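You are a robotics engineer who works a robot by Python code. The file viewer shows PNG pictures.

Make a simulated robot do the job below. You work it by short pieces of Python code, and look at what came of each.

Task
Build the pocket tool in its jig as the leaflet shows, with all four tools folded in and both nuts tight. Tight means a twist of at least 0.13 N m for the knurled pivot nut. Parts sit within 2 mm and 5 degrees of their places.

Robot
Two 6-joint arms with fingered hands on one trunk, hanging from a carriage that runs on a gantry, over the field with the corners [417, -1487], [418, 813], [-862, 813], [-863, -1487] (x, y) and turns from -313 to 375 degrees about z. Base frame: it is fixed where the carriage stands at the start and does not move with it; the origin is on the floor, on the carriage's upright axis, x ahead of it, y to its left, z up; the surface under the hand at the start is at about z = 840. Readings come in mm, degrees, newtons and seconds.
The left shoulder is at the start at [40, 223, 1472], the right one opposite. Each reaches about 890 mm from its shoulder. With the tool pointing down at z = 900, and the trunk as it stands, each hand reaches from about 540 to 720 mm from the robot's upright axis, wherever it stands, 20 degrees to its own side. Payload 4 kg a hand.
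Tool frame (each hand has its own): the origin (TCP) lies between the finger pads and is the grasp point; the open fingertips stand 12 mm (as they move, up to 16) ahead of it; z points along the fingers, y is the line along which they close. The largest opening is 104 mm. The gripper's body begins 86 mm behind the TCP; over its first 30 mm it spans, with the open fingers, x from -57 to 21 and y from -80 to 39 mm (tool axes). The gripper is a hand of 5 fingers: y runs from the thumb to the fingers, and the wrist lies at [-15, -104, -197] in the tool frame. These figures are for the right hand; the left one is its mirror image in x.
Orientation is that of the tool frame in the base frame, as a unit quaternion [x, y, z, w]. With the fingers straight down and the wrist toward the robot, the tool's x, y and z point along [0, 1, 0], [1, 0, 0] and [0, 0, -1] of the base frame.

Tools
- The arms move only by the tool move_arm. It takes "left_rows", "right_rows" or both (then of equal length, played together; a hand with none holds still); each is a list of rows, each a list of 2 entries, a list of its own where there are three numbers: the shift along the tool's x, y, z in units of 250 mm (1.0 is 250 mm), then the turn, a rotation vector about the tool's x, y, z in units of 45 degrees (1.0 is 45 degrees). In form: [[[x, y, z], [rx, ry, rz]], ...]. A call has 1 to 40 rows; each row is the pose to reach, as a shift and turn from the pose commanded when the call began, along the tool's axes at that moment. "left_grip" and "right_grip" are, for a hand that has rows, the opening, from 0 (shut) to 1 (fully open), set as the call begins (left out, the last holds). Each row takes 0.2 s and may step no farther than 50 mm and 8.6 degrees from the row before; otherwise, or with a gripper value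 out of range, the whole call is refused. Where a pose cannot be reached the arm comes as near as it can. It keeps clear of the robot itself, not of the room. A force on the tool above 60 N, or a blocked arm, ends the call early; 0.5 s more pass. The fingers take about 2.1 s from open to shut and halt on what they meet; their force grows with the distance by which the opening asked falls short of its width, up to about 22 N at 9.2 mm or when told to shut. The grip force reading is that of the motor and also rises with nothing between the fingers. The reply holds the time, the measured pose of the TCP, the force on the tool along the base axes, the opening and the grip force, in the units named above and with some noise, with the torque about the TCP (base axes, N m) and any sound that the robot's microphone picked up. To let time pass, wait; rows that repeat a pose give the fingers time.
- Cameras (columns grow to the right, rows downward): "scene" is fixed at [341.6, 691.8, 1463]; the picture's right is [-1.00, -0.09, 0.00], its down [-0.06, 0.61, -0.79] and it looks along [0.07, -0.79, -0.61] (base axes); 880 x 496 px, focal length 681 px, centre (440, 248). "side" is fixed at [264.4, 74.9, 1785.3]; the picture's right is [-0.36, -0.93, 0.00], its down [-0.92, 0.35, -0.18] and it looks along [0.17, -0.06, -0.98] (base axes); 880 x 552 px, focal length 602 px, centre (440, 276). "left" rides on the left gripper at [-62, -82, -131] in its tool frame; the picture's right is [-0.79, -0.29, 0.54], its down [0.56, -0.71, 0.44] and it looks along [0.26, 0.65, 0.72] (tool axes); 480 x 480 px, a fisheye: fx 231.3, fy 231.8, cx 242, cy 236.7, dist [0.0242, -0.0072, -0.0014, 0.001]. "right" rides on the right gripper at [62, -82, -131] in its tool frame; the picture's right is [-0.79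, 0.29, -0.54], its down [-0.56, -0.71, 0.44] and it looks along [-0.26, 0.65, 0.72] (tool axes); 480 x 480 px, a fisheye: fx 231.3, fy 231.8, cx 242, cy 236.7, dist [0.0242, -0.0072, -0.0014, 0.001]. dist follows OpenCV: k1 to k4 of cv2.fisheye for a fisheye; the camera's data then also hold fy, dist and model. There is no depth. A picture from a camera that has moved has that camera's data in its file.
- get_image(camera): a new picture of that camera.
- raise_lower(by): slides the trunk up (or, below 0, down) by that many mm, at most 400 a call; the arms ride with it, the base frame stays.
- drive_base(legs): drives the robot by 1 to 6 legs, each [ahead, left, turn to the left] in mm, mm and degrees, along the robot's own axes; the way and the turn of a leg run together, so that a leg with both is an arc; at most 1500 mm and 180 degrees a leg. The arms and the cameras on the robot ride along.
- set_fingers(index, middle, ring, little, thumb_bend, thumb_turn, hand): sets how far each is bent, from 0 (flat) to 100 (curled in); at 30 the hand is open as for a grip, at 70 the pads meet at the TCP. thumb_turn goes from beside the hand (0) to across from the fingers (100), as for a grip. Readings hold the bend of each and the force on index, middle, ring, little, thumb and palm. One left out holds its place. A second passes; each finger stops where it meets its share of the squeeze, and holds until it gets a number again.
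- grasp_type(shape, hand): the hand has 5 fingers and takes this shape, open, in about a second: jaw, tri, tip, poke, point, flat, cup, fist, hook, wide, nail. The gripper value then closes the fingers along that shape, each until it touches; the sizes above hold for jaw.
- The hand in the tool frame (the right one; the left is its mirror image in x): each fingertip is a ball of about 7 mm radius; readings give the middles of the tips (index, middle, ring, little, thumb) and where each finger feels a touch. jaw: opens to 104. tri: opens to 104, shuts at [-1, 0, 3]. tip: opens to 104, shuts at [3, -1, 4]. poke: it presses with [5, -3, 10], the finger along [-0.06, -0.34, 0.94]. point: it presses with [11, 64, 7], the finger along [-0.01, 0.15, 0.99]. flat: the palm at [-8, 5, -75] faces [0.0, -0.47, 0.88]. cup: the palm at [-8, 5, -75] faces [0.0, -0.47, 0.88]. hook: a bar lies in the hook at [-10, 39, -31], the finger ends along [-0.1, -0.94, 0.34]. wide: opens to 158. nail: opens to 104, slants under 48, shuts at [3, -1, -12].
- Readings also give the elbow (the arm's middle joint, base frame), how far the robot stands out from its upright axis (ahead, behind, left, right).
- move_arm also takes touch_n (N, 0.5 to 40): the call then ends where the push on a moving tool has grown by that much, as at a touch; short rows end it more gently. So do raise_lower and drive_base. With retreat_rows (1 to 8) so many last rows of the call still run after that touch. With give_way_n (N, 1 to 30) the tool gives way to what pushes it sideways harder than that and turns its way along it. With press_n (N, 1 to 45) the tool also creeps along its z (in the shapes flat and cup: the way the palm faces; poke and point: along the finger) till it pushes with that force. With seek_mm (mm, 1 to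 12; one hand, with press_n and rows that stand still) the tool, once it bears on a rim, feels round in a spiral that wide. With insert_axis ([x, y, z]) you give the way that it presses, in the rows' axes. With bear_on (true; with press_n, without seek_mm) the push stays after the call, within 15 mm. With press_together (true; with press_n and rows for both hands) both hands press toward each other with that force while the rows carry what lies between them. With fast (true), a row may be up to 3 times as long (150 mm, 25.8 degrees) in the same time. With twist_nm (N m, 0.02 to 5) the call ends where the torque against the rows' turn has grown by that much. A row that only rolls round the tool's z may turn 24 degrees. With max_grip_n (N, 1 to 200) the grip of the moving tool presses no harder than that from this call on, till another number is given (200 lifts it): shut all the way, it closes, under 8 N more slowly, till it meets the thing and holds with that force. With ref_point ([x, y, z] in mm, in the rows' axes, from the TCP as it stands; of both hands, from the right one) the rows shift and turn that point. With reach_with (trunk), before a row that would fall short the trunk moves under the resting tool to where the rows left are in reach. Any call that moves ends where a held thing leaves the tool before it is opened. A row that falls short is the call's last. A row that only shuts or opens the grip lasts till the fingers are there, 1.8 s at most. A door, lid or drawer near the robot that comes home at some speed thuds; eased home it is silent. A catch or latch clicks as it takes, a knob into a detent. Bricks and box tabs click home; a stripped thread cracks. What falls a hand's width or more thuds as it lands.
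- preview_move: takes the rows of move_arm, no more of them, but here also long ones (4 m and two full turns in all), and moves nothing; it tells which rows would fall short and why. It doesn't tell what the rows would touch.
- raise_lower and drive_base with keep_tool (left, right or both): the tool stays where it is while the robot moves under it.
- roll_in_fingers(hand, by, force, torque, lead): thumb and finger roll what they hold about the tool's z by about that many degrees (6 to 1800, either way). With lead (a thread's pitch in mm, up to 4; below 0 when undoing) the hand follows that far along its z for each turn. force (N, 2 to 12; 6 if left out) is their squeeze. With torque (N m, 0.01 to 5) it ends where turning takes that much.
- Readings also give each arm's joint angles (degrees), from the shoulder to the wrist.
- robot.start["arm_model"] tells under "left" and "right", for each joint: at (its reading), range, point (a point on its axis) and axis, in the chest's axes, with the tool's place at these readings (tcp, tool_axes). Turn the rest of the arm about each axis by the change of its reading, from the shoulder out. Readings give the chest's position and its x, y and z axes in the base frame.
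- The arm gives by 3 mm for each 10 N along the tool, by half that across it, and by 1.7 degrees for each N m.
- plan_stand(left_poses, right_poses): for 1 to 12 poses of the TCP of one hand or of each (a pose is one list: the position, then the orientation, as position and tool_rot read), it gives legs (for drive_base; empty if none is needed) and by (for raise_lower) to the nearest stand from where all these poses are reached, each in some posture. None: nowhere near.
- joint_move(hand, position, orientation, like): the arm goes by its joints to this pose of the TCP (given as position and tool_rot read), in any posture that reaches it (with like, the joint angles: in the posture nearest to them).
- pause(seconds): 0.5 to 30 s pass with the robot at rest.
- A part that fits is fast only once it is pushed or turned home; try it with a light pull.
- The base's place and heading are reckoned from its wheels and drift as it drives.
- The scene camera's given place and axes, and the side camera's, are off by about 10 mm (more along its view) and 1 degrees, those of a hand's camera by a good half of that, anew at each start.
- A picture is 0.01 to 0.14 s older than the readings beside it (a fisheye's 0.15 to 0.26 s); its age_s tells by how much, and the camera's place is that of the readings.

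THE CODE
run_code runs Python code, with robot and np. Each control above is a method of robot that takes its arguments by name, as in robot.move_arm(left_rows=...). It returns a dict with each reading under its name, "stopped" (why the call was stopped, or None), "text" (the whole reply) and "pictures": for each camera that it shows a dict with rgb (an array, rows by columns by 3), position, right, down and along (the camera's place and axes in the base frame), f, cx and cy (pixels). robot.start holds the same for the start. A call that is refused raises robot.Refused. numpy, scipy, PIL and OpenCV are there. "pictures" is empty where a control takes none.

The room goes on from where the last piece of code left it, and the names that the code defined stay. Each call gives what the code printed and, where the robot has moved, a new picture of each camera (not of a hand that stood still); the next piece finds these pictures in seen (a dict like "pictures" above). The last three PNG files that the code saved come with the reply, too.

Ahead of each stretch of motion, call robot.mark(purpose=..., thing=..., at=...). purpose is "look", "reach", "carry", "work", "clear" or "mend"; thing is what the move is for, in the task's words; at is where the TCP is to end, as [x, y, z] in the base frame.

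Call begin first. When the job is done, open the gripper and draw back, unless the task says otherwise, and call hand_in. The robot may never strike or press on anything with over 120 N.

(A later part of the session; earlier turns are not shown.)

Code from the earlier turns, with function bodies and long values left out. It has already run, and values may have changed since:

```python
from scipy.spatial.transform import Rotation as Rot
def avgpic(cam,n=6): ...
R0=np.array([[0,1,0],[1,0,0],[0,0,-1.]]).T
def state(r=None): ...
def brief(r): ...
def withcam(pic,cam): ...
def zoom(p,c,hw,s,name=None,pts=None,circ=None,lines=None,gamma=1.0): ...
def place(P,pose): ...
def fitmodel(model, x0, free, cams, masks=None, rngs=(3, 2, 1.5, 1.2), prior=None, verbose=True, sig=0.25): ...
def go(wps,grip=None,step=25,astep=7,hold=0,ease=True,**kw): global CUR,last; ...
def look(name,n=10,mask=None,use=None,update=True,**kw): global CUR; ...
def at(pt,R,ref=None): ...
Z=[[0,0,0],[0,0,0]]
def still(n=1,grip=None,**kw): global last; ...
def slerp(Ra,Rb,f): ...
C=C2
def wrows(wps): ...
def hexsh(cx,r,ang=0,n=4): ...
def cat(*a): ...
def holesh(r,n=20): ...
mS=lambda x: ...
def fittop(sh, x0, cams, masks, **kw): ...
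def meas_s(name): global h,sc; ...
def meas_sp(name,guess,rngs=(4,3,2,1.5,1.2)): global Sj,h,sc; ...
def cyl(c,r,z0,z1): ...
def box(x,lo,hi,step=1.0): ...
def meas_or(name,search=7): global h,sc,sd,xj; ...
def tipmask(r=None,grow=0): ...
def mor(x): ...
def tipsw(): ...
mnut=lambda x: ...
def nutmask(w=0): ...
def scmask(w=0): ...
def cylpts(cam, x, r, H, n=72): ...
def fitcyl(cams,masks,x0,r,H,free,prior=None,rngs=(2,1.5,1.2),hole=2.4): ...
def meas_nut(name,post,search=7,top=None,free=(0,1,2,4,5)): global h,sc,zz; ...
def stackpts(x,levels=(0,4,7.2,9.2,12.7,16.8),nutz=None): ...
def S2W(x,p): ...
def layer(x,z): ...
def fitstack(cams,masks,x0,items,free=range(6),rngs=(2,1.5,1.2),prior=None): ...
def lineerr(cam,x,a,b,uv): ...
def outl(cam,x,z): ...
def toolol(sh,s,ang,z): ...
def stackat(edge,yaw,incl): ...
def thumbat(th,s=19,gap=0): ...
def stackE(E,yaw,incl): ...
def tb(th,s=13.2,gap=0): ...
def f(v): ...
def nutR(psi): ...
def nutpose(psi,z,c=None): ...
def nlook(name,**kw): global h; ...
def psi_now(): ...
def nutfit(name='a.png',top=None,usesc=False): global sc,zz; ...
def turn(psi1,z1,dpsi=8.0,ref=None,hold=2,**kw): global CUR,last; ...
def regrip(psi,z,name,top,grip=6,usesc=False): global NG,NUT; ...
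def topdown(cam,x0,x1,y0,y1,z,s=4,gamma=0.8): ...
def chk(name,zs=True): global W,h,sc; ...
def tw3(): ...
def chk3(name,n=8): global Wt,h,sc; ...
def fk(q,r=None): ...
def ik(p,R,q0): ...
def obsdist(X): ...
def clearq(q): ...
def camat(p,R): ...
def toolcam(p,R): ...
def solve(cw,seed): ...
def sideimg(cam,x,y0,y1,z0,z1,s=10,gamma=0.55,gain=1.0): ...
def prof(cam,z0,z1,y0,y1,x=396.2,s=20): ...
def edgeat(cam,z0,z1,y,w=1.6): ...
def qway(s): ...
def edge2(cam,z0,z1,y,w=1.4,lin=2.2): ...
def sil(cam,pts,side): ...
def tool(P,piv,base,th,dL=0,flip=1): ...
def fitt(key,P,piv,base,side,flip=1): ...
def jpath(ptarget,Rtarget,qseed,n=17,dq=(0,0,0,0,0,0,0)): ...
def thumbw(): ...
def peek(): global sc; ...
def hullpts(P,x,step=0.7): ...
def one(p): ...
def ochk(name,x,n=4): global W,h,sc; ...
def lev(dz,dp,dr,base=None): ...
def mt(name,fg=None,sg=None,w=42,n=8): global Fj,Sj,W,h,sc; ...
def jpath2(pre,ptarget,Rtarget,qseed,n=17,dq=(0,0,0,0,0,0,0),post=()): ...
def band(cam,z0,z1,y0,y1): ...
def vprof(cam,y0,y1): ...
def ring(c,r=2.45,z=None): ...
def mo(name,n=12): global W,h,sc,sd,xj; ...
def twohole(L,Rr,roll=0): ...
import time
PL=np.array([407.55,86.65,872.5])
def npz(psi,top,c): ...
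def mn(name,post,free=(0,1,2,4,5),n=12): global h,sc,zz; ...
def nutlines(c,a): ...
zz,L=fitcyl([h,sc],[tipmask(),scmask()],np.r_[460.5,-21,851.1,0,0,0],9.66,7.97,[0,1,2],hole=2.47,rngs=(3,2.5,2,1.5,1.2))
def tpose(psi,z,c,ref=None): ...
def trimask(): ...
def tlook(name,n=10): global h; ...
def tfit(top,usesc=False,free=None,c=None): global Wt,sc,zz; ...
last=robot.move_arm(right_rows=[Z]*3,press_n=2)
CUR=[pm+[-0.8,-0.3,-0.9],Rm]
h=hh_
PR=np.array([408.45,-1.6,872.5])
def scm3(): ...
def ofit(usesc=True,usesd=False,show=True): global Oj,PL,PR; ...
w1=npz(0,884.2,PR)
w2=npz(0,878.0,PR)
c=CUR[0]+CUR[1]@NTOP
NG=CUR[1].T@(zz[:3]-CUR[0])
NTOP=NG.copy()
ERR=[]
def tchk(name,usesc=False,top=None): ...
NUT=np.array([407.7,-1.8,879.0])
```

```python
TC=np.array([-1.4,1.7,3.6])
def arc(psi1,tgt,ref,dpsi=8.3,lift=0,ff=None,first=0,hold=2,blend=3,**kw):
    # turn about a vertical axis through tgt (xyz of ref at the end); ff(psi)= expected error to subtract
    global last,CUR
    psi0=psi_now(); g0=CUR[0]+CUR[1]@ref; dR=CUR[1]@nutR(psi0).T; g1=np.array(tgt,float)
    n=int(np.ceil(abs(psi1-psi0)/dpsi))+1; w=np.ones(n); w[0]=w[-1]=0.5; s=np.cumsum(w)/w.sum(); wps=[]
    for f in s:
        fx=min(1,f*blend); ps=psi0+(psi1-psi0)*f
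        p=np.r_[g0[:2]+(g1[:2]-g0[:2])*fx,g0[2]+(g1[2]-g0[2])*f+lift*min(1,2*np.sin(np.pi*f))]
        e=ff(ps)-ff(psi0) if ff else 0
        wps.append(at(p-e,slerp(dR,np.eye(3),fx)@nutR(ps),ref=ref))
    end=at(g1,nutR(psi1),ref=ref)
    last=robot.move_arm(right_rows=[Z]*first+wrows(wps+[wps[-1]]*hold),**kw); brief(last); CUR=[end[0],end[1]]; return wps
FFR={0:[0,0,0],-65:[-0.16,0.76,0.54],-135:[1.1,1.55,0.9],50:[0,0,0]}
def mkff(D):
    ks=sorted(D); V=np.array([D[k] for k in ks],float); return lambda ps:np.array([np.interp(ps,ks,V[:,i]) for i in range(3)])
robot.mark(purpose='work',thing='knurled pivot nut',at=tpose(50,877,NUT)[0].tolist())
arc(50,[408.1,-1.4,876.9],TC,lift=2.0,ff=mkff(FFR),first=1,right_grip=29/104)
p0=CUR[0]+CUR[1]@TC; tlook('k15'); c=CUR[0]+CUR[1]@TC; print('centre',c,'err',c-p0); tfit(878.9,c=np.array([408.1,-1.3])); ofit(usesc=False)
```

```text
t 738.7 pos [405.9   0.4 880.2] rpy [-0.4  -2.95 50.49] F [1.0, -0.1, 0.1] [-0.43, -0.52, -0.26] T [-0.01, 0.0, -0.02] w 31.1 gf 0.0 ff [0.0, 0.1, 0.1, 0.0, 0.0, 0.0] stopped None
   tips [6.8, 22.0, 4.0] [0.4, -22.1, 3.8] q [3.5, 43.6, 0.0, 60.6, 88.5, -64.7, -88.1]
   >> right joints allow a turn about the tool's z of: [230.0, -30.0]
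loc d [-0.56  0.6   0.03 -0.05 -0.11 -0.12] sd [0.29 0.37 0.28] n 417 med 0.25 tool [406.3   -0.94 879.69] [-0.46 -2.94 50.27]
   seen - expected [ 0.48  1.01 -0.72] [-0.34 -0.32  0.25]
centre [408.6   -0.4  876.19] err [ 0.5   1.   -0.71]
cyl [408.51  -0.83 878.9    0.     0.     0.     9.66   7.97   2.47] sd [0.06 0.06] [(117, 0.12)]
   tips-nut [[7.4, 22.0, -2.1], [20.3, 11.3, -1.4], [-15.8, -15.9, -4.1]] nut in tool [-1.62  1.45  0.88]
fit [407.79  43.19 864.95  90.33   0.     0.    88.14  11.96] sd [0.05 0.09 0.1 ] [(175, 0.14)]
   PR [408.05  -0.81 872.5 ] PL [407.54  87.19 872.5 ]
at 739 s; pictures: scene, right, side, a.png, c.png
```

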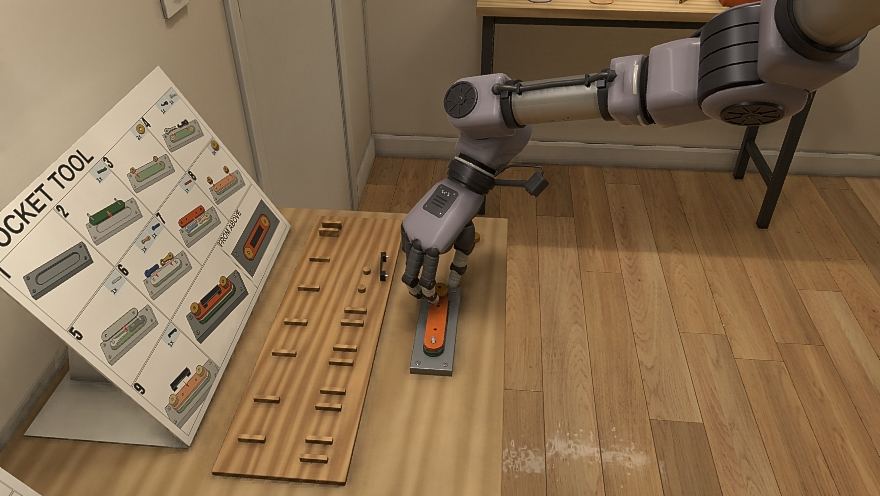

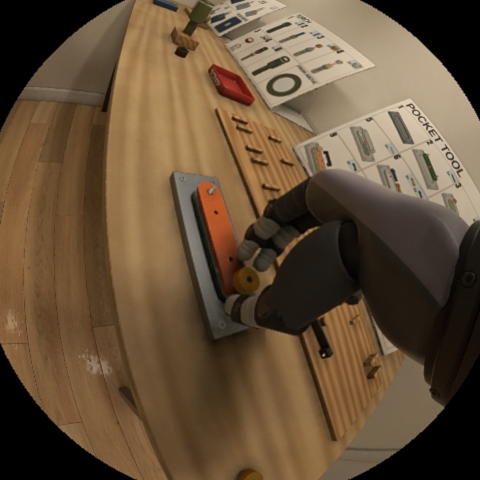

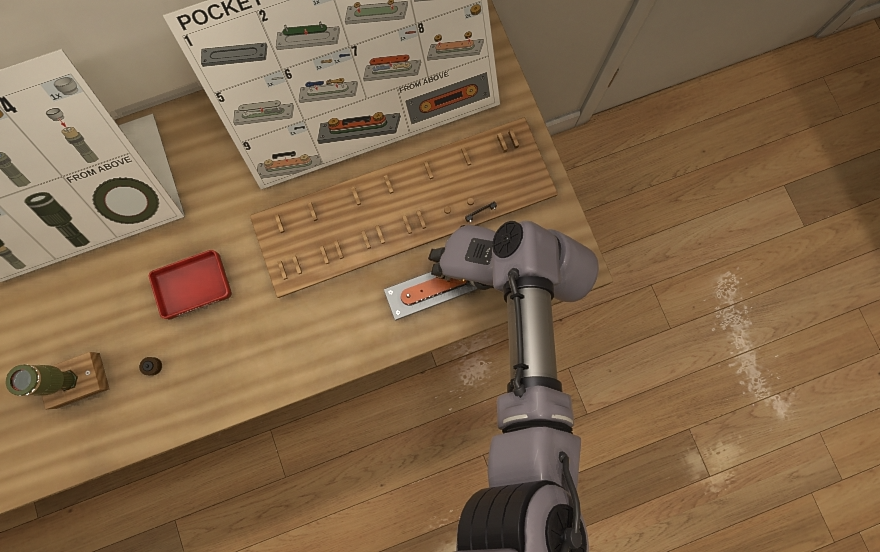

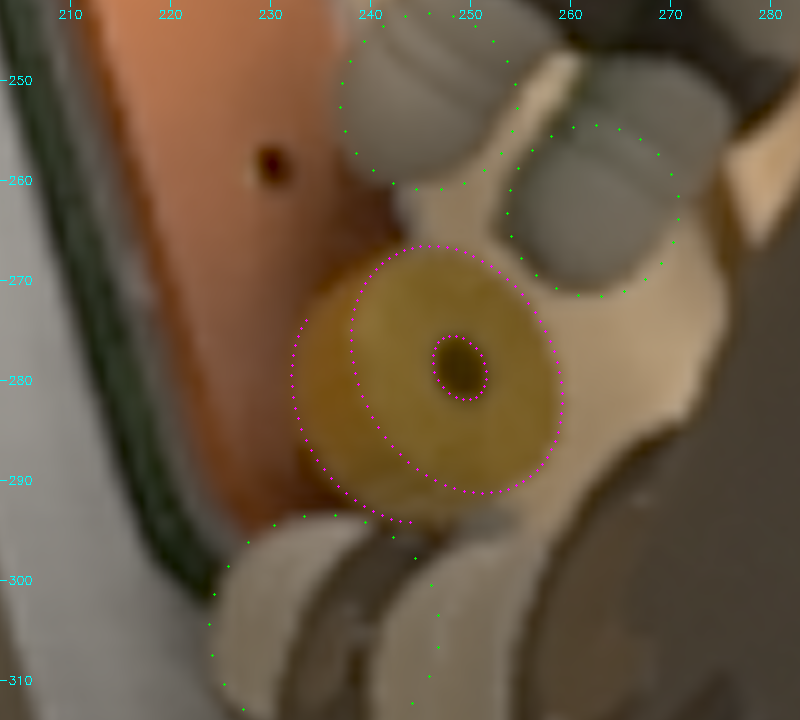

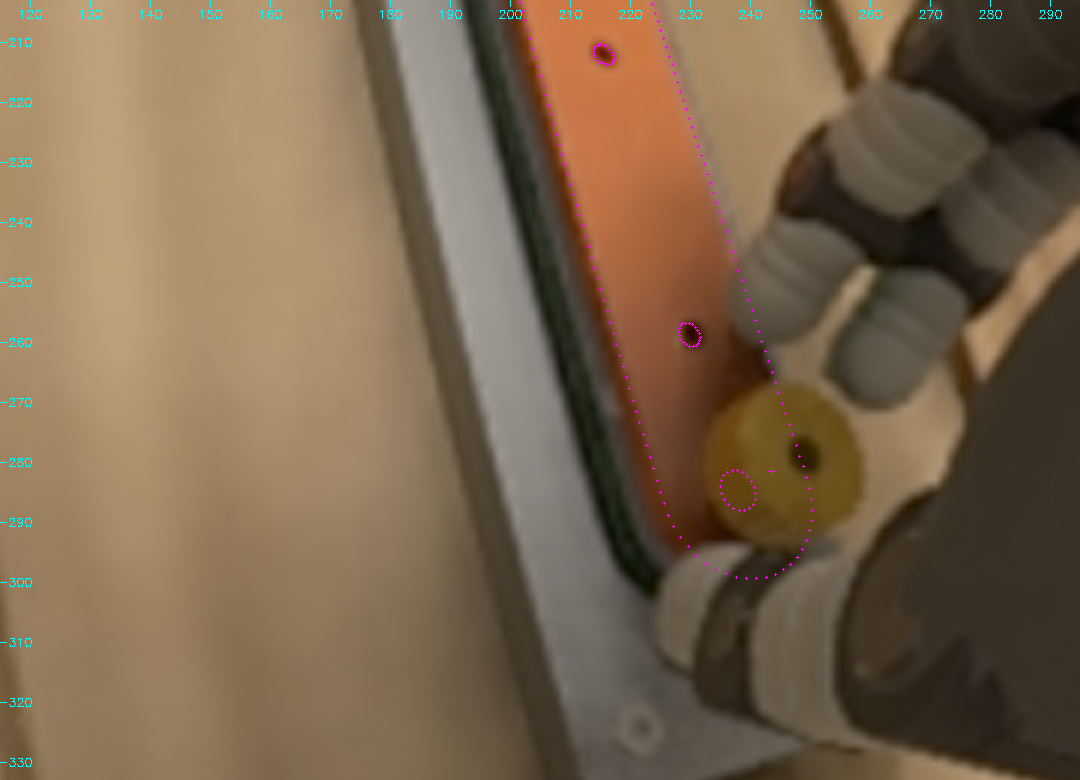

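```python
FFR[50]=[0.4,0.7,-0.6]
still(4,grip=0.0,max_grip_n=7)
NG=CUR[1].T@(np.array([408.1,-0.85,879.2])-CUR[0]); print(NG)
arc(0,[407.9,-1.5,878.8],NG,ff=mkff(FFR),twist_nm=0.12)
tchk('k16',usesc=True,top=879.0); ofit()
```

```text
t 740.6 pos [405.4  -0.1 880. ] rpy [-0.33 -2.8  50.35] F [-1.4, -0.1, 0.6] [-0.06, -0.04, 0.31] T [0.0, 0.03, 0.01] w 14.4 gf 4.6 ff [1.2, 2.1, 0.0, 0.0, 3.8, 0.0] stopped None
   tips [7.1, 12.6, 3.0] [-0.2, -14.8, 3.6] q [3.5, 43.6, 0.0, 60.5, 88.4, -64.7, -88.0]
   >> right joints allow a turn about the tool's z of: [230.0, -30.0]
   touch [[3.7, 7.9, 3.1], [-7.2, 8.5, 3.5], None, None, [-0.7, -8.8, 3.6]]
[-1.33  1.19  0.56]
t 743.1 pos [406.8   1.8 879.5] rpy [ 0.4  -2.84  0.15] F [0.4, -0.2, 1.6] [-0.09, -1.06, 1.81] T [-0.01, -0.03, -0.01] w 15.6 gf 5.1 ff [2.4, 3.2, 0.0, 0.1, 4.0, 0.0] stopped None
   tips [7.1, 12.6, 3.0] [0.0, -15.0, 1.8] q [-16.1, 39.1, 0.0, 84.2, 46.8, -29.8, -8.9]
   >> right joints allow a turn about the tool's z of: [190.0, -90.0]
loc d [-0.3   0.31  0.17 -0.04 -0.03  0.1 ] sd [0.43 0.27 0.31] n 425 med 0.13 tool [407.16   0.17 879.12] [ 0.1  -2.86  0.08]
   seen - expected [ 0.48  0.34 -0.18] [0.1  0.14 0.08]
   psi 0.1 grip axis [408.38  -1.16 878.62] err [ 0.48  0.34 -0.18]
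cyl [407.86  -1.14 879.38   0.     0.     0.     9.66   7.97   2.47] sd [0.13 0.13 0.18] [(54, 0.13), (80, 0.13)]
   tips-nut [[13.0, 8.4, -2.6], [13.5, -8.4, -3.1], [-14.6, 1.3, -2.8]] nut in tool [-1.3   0.71 -0.22]
fit [407.95  42.57 864.95  89.64   0.     0.    88.14  11.96] sd [0.03 0.07 0.07] [(183, 0.13), (186, 0.18)]
   PR [407.67  -1.42 872.5 ] PL [408.22  86.57 872.5 ]
at 743 s; pictures: scene, right, side, a.png, b.png, c.png
```

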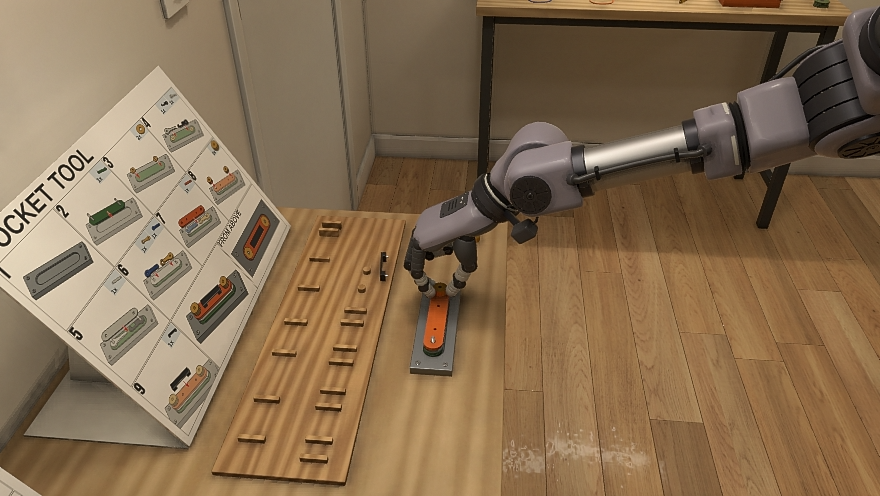

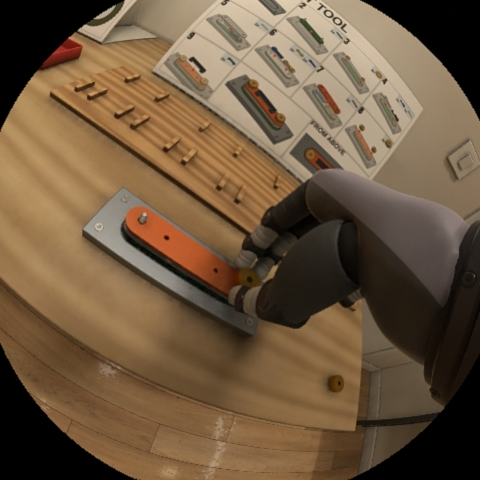

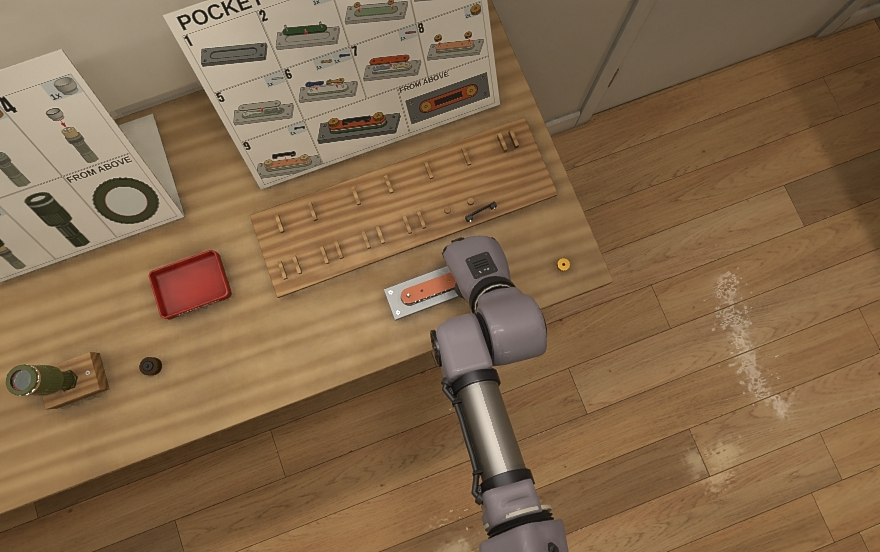

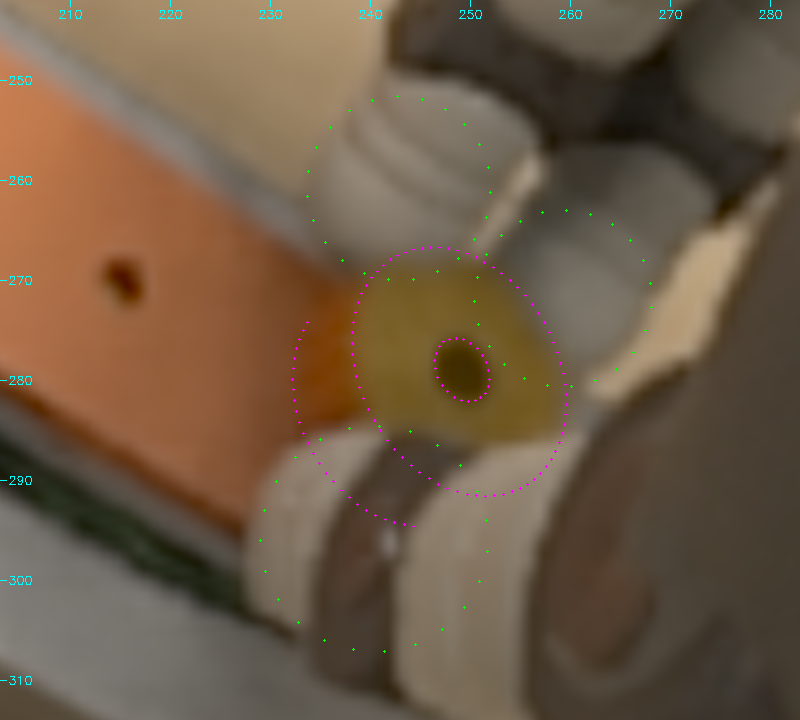

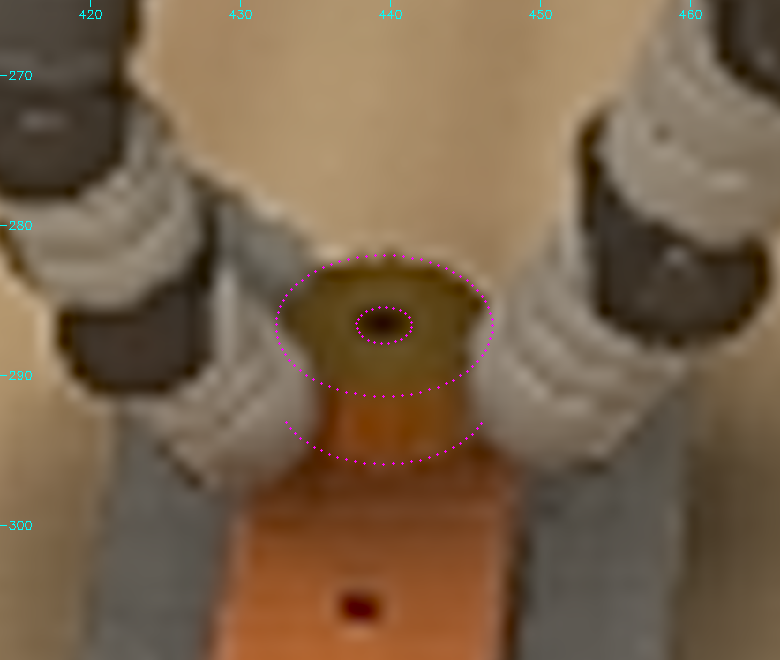

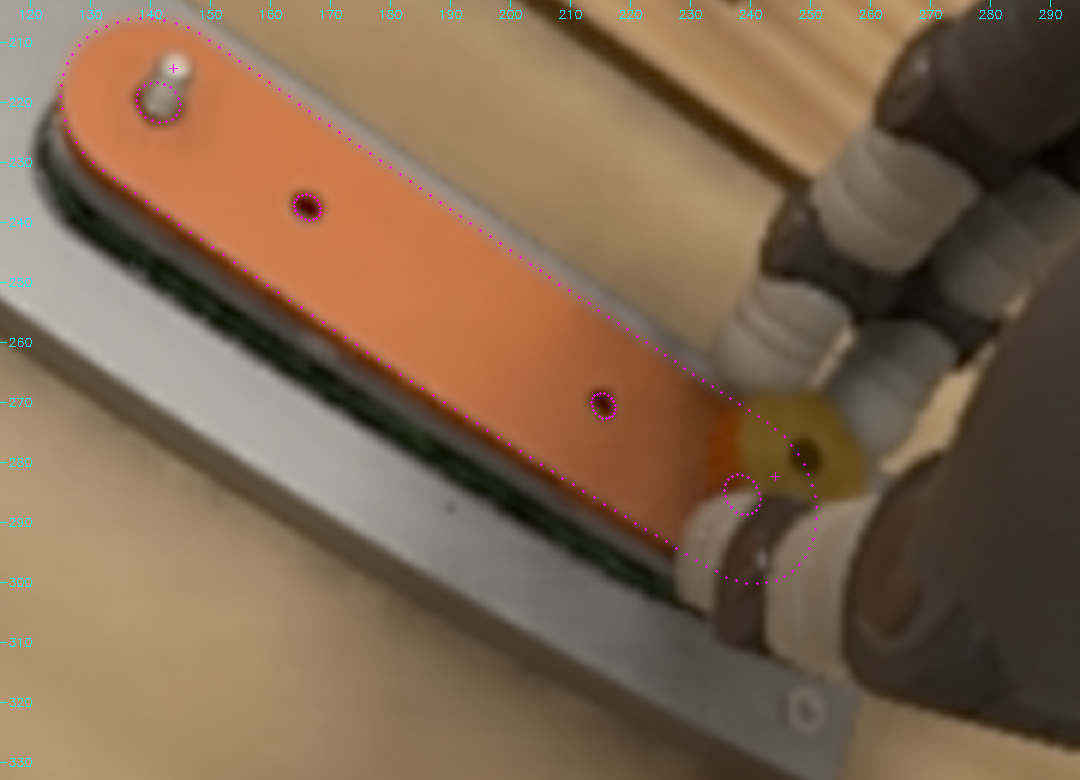

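```python
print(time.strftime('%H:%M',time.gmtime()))
TURNED=185
FFR[50]=[0.0,0.4,-0.45]
arc(-135,[408.1,-1.6,878.3],NG,ff=mkff(FFR),twist_nm=0.12); TURNED+=135
tchk('k17',top=879.0); ofit(usesc=False,show=False)
FFB={-135:[1.1,1.55,0.9],-65:[-0.16,0.76,0.54],0:[0,0,0],50:[0.5,1.0,-0.7]}
arc(50,[PR[0],PR[1]-0.1,876.5],TC,lift=2.0,ff=mkff(FFB),first=1,right_grip=29/104)
p0=CUR[0]+CUR[1]@TC; tlook('k18'); c=CUR[0]+CUR[1]@TC; print('centre',c,'err',c-p0); tfit(878.9,c=PR); ofit(usesc=False)
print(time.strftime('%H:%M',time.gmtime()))
```

```text
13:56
t 747.4 pos [408.2  -1.6 876.8] rpy [   0.04   -3.09 -135.18] F [1.3, 0.9, 0.6] [1.12, 0.57, 0.17] T [0.04, -0.03, 0.01] w 9.5 gf 5.2 ff [1.8, 1.2, 0.1, 0.1, 3.9, 0.1] stopped None
   tips [5.8, 9.8, 2.7] [0.3, -11.8, 1.8] q [19.5, 16.1, 0.0, 49.0, -16.4, -94.1, 128.3]
   >> right joints allow a turn about the tool's z of: [30.0, -210.0]
loc d [-1.58 -0.84  0.44  0.12 -0.05 -0.12] sd [0.32 0.37 0.24] n 313 med 0.22 tool [408.36  -2.52 876.01] [  -0.05   -2.87 -135.51]
   seen - expected [-1.54 -0.85 -2.79] [ 0.12 -0.06 -0.52]
   psi -135.5 grip axis [406.56  -2.43 875.51] err [-1.54 -0.83 -2.79]
cyl [407.69  -3.59 879.     0.     0.     0.     9.66   7.97   2.47] sd [0.13 0.15] [(27, 0.12)]
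   tips-nut [[-3.1, -10.7, -5.2], [-13.7, 1.0, -5.8], [8.5, 8.3, -5.3]] nut in tool [ 0.29  1.38 -2.93]
fit [408.11  40.15 864.95  88.81   0.     0.    88.14  11.96] sd [0.07 0.09 0.14] [(124, 0.21)]
   PR [407.2   -3.84 872.5 ] PL [409.02  84.14 872.5 ]
t 754.0 pos [404.4  -4.1 883.1] rpy [-0.08 -2.83 50.49] F [-0.5, -0.5, -0.2] [0.16, -0.47, 0.14] T [0.0, 0.01, -0.01] w 26.7 gf 0.0 ff [0.1, 0.1, 0.1, 0.0, 0.0, 0.1] stopped None
   tips [6.7, 21.8, 3.9] [0.6, -21.7, 3.0] q [4.0, 44.0, 0.0, 60.0, 88.7, -65.5, -88.0]
   >> right joints allow a turn about the tool's z of: [230.0, -30.0]
loc d [ 1.08  0.12 -0.94 -0.05 -0.14 -0.05] sd [0.31 0.37 0.29] n 424 med 0.30 tool [406.32  -4.8  883.67] [-0.03 -2.84 50.36]
   seen - expected [ 1.4  -0.32  3.66] [-0.14  0.08  0.35]
centre [408.59  -4.25 880.16] err [ 1.39 -0.32  3.66]
cyl [407.29  -2.11 878.9    0.     0.     0.     9.66   7.97   2.47] sd [0.06 0.06] [(110, 0.11)]
   tips-nut [[8.5, 19.3, 2.0], [21.2, 8.0, 2.2], [-14.5, -18.1, 0.7]] nut in tool [0.97 2.45 4.89]
fit [407.71  42.21 864.95  89.36   0.     0.    88.14  11.96] sd [0.05 0.09 0.1 ] [(182, 0.16)]
   PR [407.21  -1.79 872.5 ] PL [408.2  86.2 872.5]
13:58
at 754 s; pictures: scene, right, side, a.png, c.png
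```

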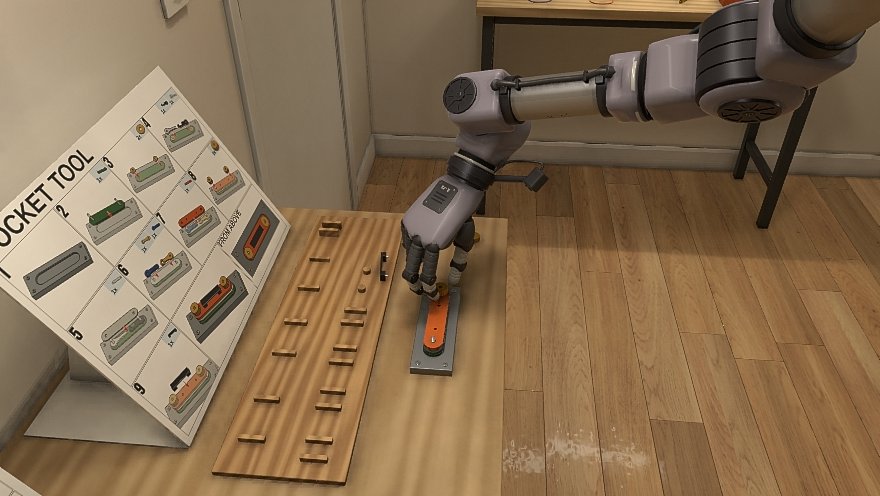

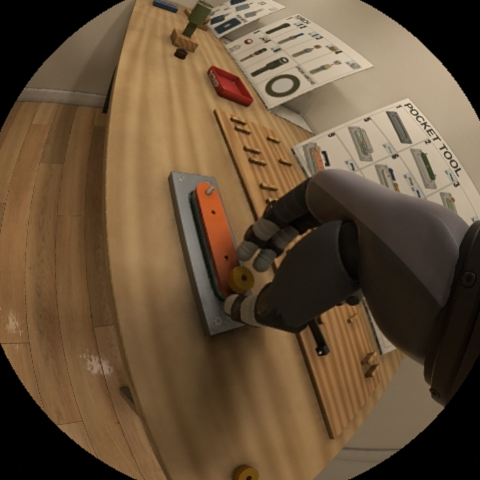

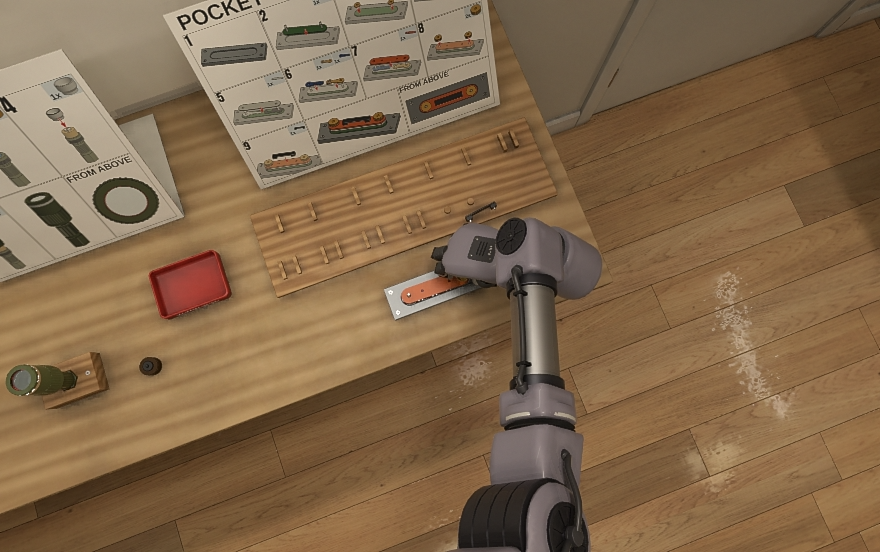

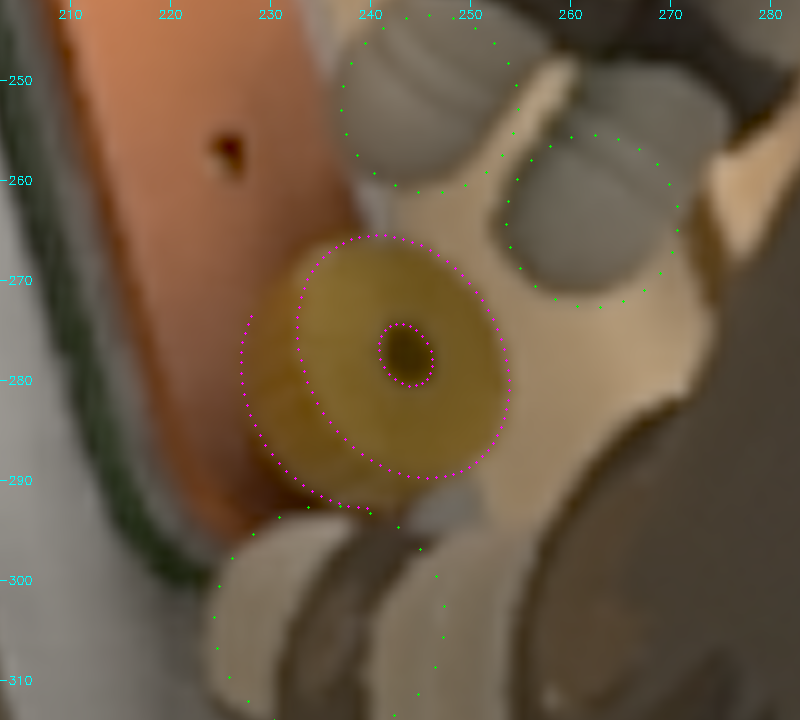

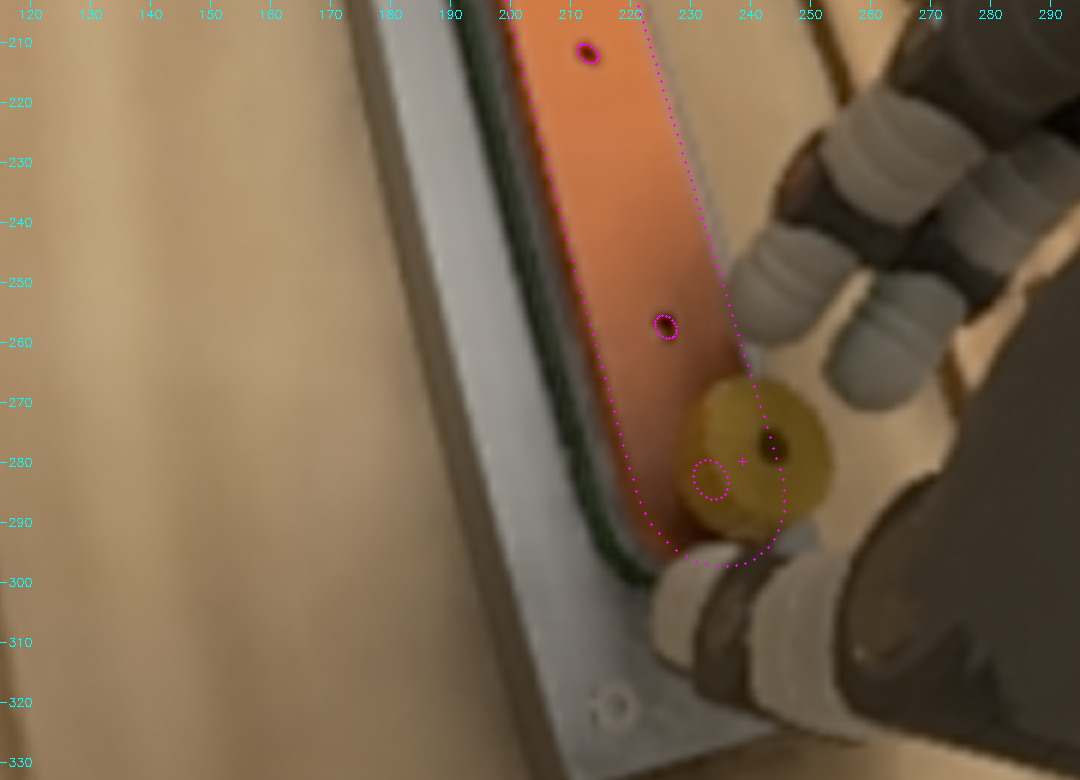

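```python
TURNED=320
FFR={50:[0.2,0.5,-0.4],0:[0,0,0],-65:[-0.16,0.6,0.4],-135:[0.6,1.0,0.5]}
HIST=[]
def measure50(name,top):
    # look at the open hand, the orange and the nut; returns centre error and the nut's height
    global NUT
    tlook(name); c=CUR[0]+CUR[1]@TC; ofit(usesc=False,show=False); P_=PR if POST=='R' else PL
    tfit(top,c=P_); v=h['position']-zz[:3]; v=v/v[2]; d=P_[:2]-zz[:2]; dz=float(d@v[:2]/(v[:2]@v[:2]))
    HIST.append((POST,TURNED,round(top+dz,2))); print('   centre',c,'post',P_[:2],'nut top ~',round(top+dz,2),'after',TURNED)
    return c,P_,top+dz
def stroke(psi1,top,zg,FF,aim,grip=7,tw=0.12,press=0.45):
    global NG,TURNED
    P_=PR if POST=='R' else PL; c=CUR[0]+CUR[1]@TC; ps=psi_now(); err=np.r_[P_[:2],zg]-c
    if np.abs(err[:2]).max()>0.7 or abs(err[2])>0.6: go([tpose(ps,zg,P_)],step=2.5,hold=0)
    still(3,grip=0.0,max_grip_n=grip)
    NG=CUR[1].T@(np.r_[P_[:2],top]-CUR[0])
    arc(psi1,[aim[0],aim[1],top-0.8*abs(psi1-ps)/360-press],NG,ff=mkff(FF),hold=1,twist_nm=tw)
    ps1=Rot.from_matrix(state()[1]@R0.T).as_euler('ZYX',degrees=True)[0]; TURNED+=round(ps-ps1)
    return last['stopped']
def back(psi1,zg,FF,aim):
    arc(psi1,[aim[0],aim[1],zg],TC,lift=2.0,ff=mkff(FF),first=1,right_grip=30/104)
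POST='R'; AIM=[407.9,-1.7]
robot.mark(purpose='work',thing='knurled pivot nut',at=tpose(-135,876,PR)[0].tolist())
s=stroke(-135,879.0,876.6,FFR,AIM)
if not s:
    back(50,876.6,FFR,AIM); c,P_,top=measure50('k19',878.6)
```

```text
t 754.9 pos [404.3  -1.1 879.6] rpy [-0.08 -2.83 50.49] F [1.1, 0.0, -0.9]  T [-0.01, 0.0, -0.02] w 26.7 gf 0.0 ff [0.0, 0.0, 0.0, 0.0, 0.0, 0.1] stopped None
   tips [6.7, 21.8, 3.9] [0.6, -21.7, 3.0] q [4.0, 43.6, 0.0, 59.6, 88.5, -65.2, -88.5]
   >> right joints allow a turn about the tool's z of: [230.0, -30.0]
t 756.4 pos [404.   -0.7 879.1] rpy [-0.08 -2.83 50.49] F [0.5, 1.0, 0.0] [0.07, 0.15, 0.21] T [-0.04, 0.01, -0.01] w 11.2 gf 7.6 ff [3.9, 3.5, 0.0, 0.1, 6.7, 0.1] stopped None
   tips [6.7, 12.1, 4.2] [0.8, -13.7, 3.6] q [4.0, 43.5, 0.0, 59.5, 88.5, -65.2, -88.5]
   >> right joints allow a turn about the tool's z of: [230.0, -30.0]
   touch [[3.2, 7.3, 4.3], [-6.8, 10.3, 2.4], None, None, [-1.4, -8.3, 3.3]]
t 761.8 pos [409.8  -0.2 877.1] rpy [  -0.21   -3.02 -131.47] F [0.4, -0.4, 0.2]  T [0.03, 0.01, 0.0] w 0.0 gf 2.3 ff [0.0, 0.0, 0.0, 0.0, 0.1, 0.0] stopped stopped in row 25 (right hand): the held thing left the tool; the commanded pose is now the measured one
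   tips [5.8, 4.8, 3.9] [0.6, -6.4, 3.0] q [17.8, 15.7, 0.0, 51.5, -17.8, -93.3, 125.4]
   >> right joints allow a turn about the tool's z of: [40.0, -210.0]
   >> stopped in row 25 (right hand): the held thing left the tool; the commanded pose is now the measured one
at 762 s; pictures: scene, right, side
```

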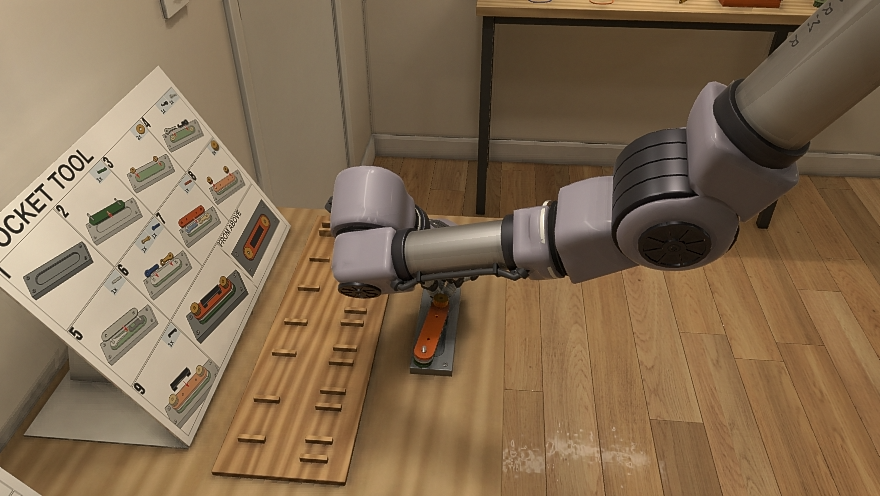

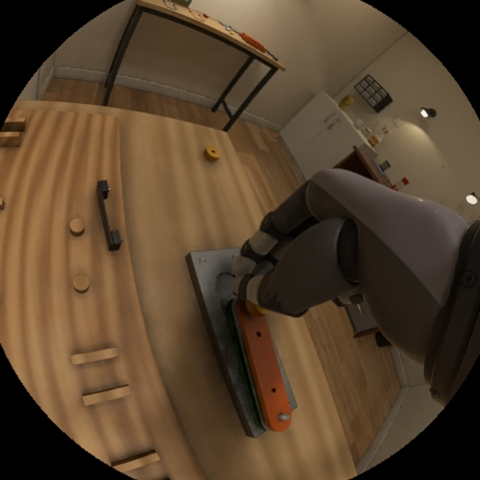

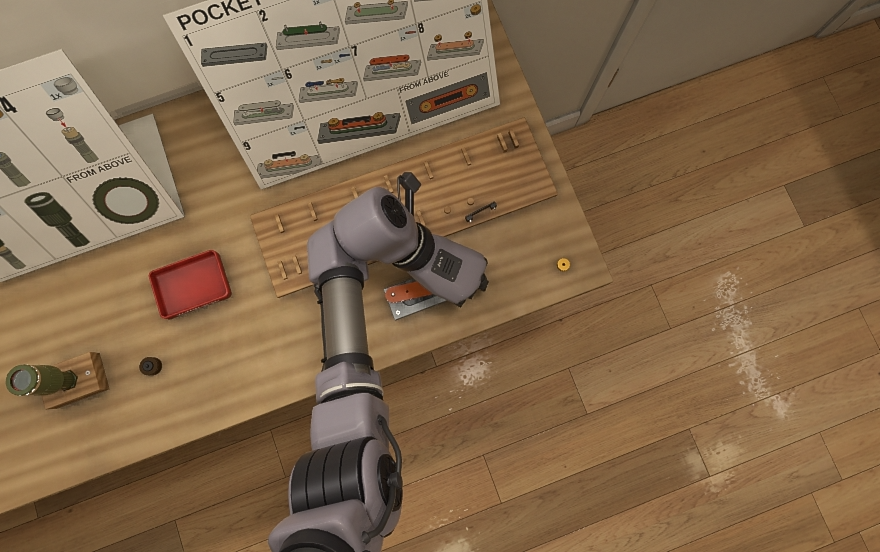

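```python
pm,Rm=state(); CUR=[pm+[0.4,-0.7,0.3],Rm]
hp=avgpic('right',16); hh_=toolcam(*CUR); hh_['rgb']=hp['rgb']; hh_['f32']=hp.get('f32'); h=hh_
sc=withcam(avgpic('scene',24),C['scene']); sd=withcam(avgpic('side',16),C['side'])
zoom(h,(248,345),(70,105),5,'a.png',gamma=0.6)
zoom(sc,(433,328),(32,50),10,'b.png',gamma=0.7)
zoom(sd,(415,292),(40,32),12,'c.png',gamma=0.9)
print(last['text'][-300:])
```

```text
obot x, y, heading: [28.8, 527.2, -0.3]
stands out: [642.0, 94.0, 371.0, 564.0]
chest position: [31.2, 528.8, 1471.8]
chest axes: [[1.0, -0.0097, 0.0002], [0.0097, 1.0, 0.0], [-0.0002, 0.0, 1.0]]
stopped in row 25 (right hand): the held thing left the tool; the commanded pose is now the measured one
at 762 s; pictures: a.png, b.png, c.png
```

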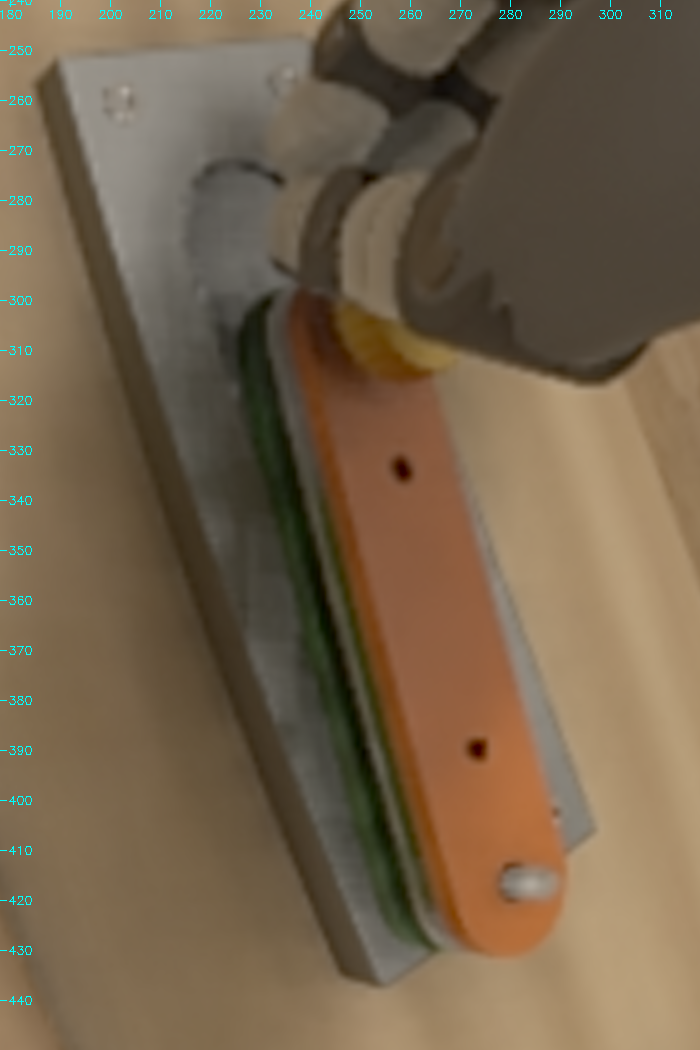

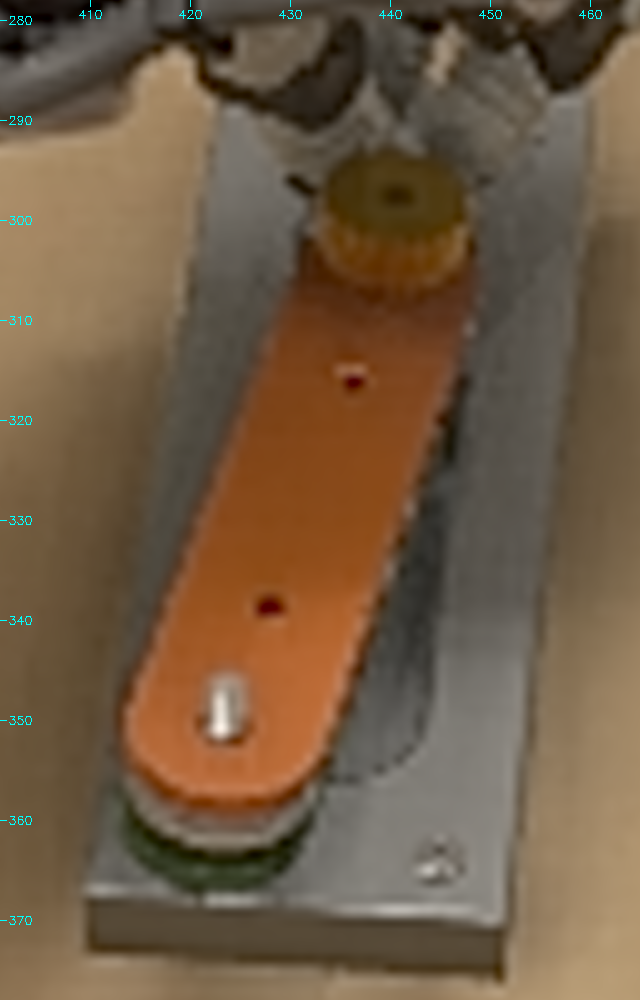

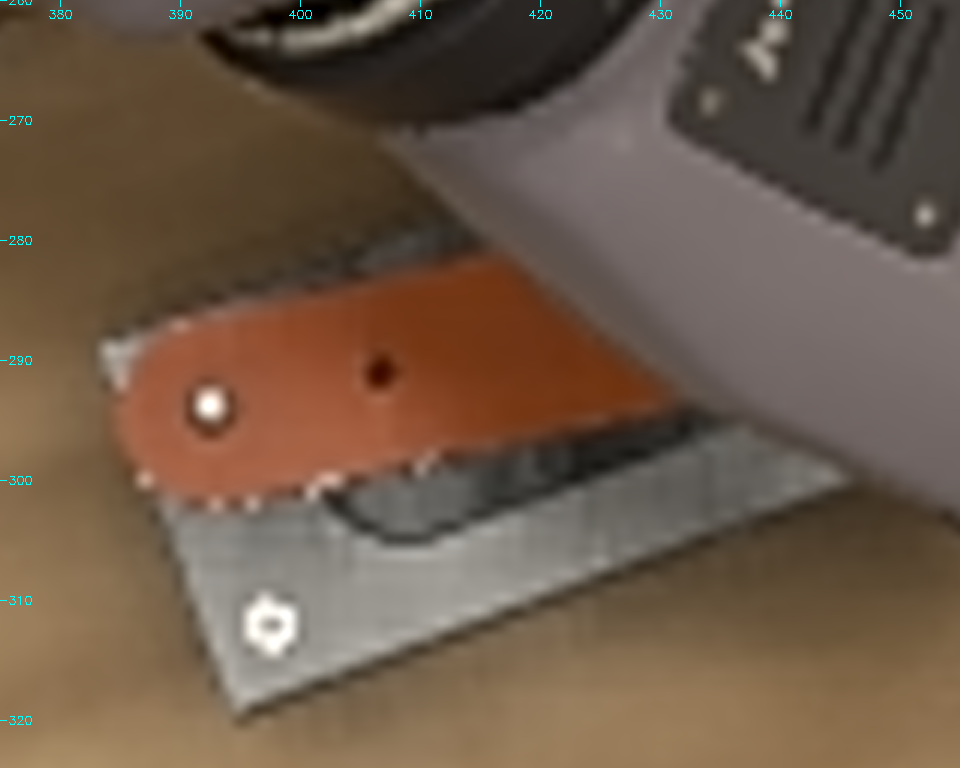

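```python
c=CUR[0]+CUR[1]@TC; print(c,tw3())
w1=(CUR[0]+[0,-3,8],CUR[1]); w2=(CUR[0]+[0,-3,26],CUR[1]); w3=tpose(-70,905,(410,15)); w4=tpose(-15,905,(410,25))
robot.mark(purpose='mend',thing='pocket tool stack',at=w4[0].tolist())
go([w1,w2,w3,w4],step=10,astep=8,hold=2)
h=look('m1',12,tipmask(grow=12),update=True); sc=withcam(avgpic('scene',16),C['scene']); sd=withcam(avgpic('side',16),C['side'])
x=np.array([412,65,867.5,81,0,0,88.14,11.96])
Oj=fitmodel(mor,x,range(6),[h,sc],[tipmask(grow=8),scm3()],rngs=(5,4,3,2.5,2,1.5,1.2)); print(place(np.array([[-44,0],[44,0]]),Oj))
zoom(h,(190,270),(80,65),6,'a.png',gamma=0.7,lines=[place(mor(Oj)[0],Oj)])
zoom(sc,(433,328),(32,50),10,'b.png',gamma=0.7,lines=[place(mor(Oj)[0],Oj)])
```

```text
[407.89  -1.38 873.9 ] [[410.56  -9.23 873.79]
 [397.34  -0.03 874.55]
 [414.11   2.63 874.12]]
t 766.1 pos [407.3  27.9 908.6] rpy [ -0.31  -3.23 -15.2 ] F [0.8, 0.1, 0.0] [0.45, 0.21, -0.17] T [-0.01, 0.01, 0.01] w 0.0 gf 7.4 ff [0.0, 0.0, 0.0, 0.0, 0.0, 0.0] stopped None
   tips [5.8, 4.8, 3.9] [-1.2, -3.2, 2.3] q [-20.3, 34.4, 0.0, 93.8, 14.6, -35.5, 28.7]
   >> right joints allow a turn about the tool's z of: [170.0, -170.0]
loc d [-0.61  0.07  1.62  0.03 -0.07  0.09] sd [0.39 0.4  0.33] n 395 med 0.19 tool [407.68  26.69 908.23] [ -0.39  -3.07 -15.18]
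   seen - expected [-0.87 -0.15 -0.27] [-0.4   0.03 -0.2 ]
fit [411.3   64.76 867.78  82.33   2.07  -7.05  88.14  11.96] sd [0.05 0.08 0.12 0.08 0.15 0.48] [(199, 0.14), (233, 0.19)]
[[405.44  21.18 866.19]
 [417.17 108.34 869.37]]
at 766 s; pictures: scene, right, side, a.png, b.png
```

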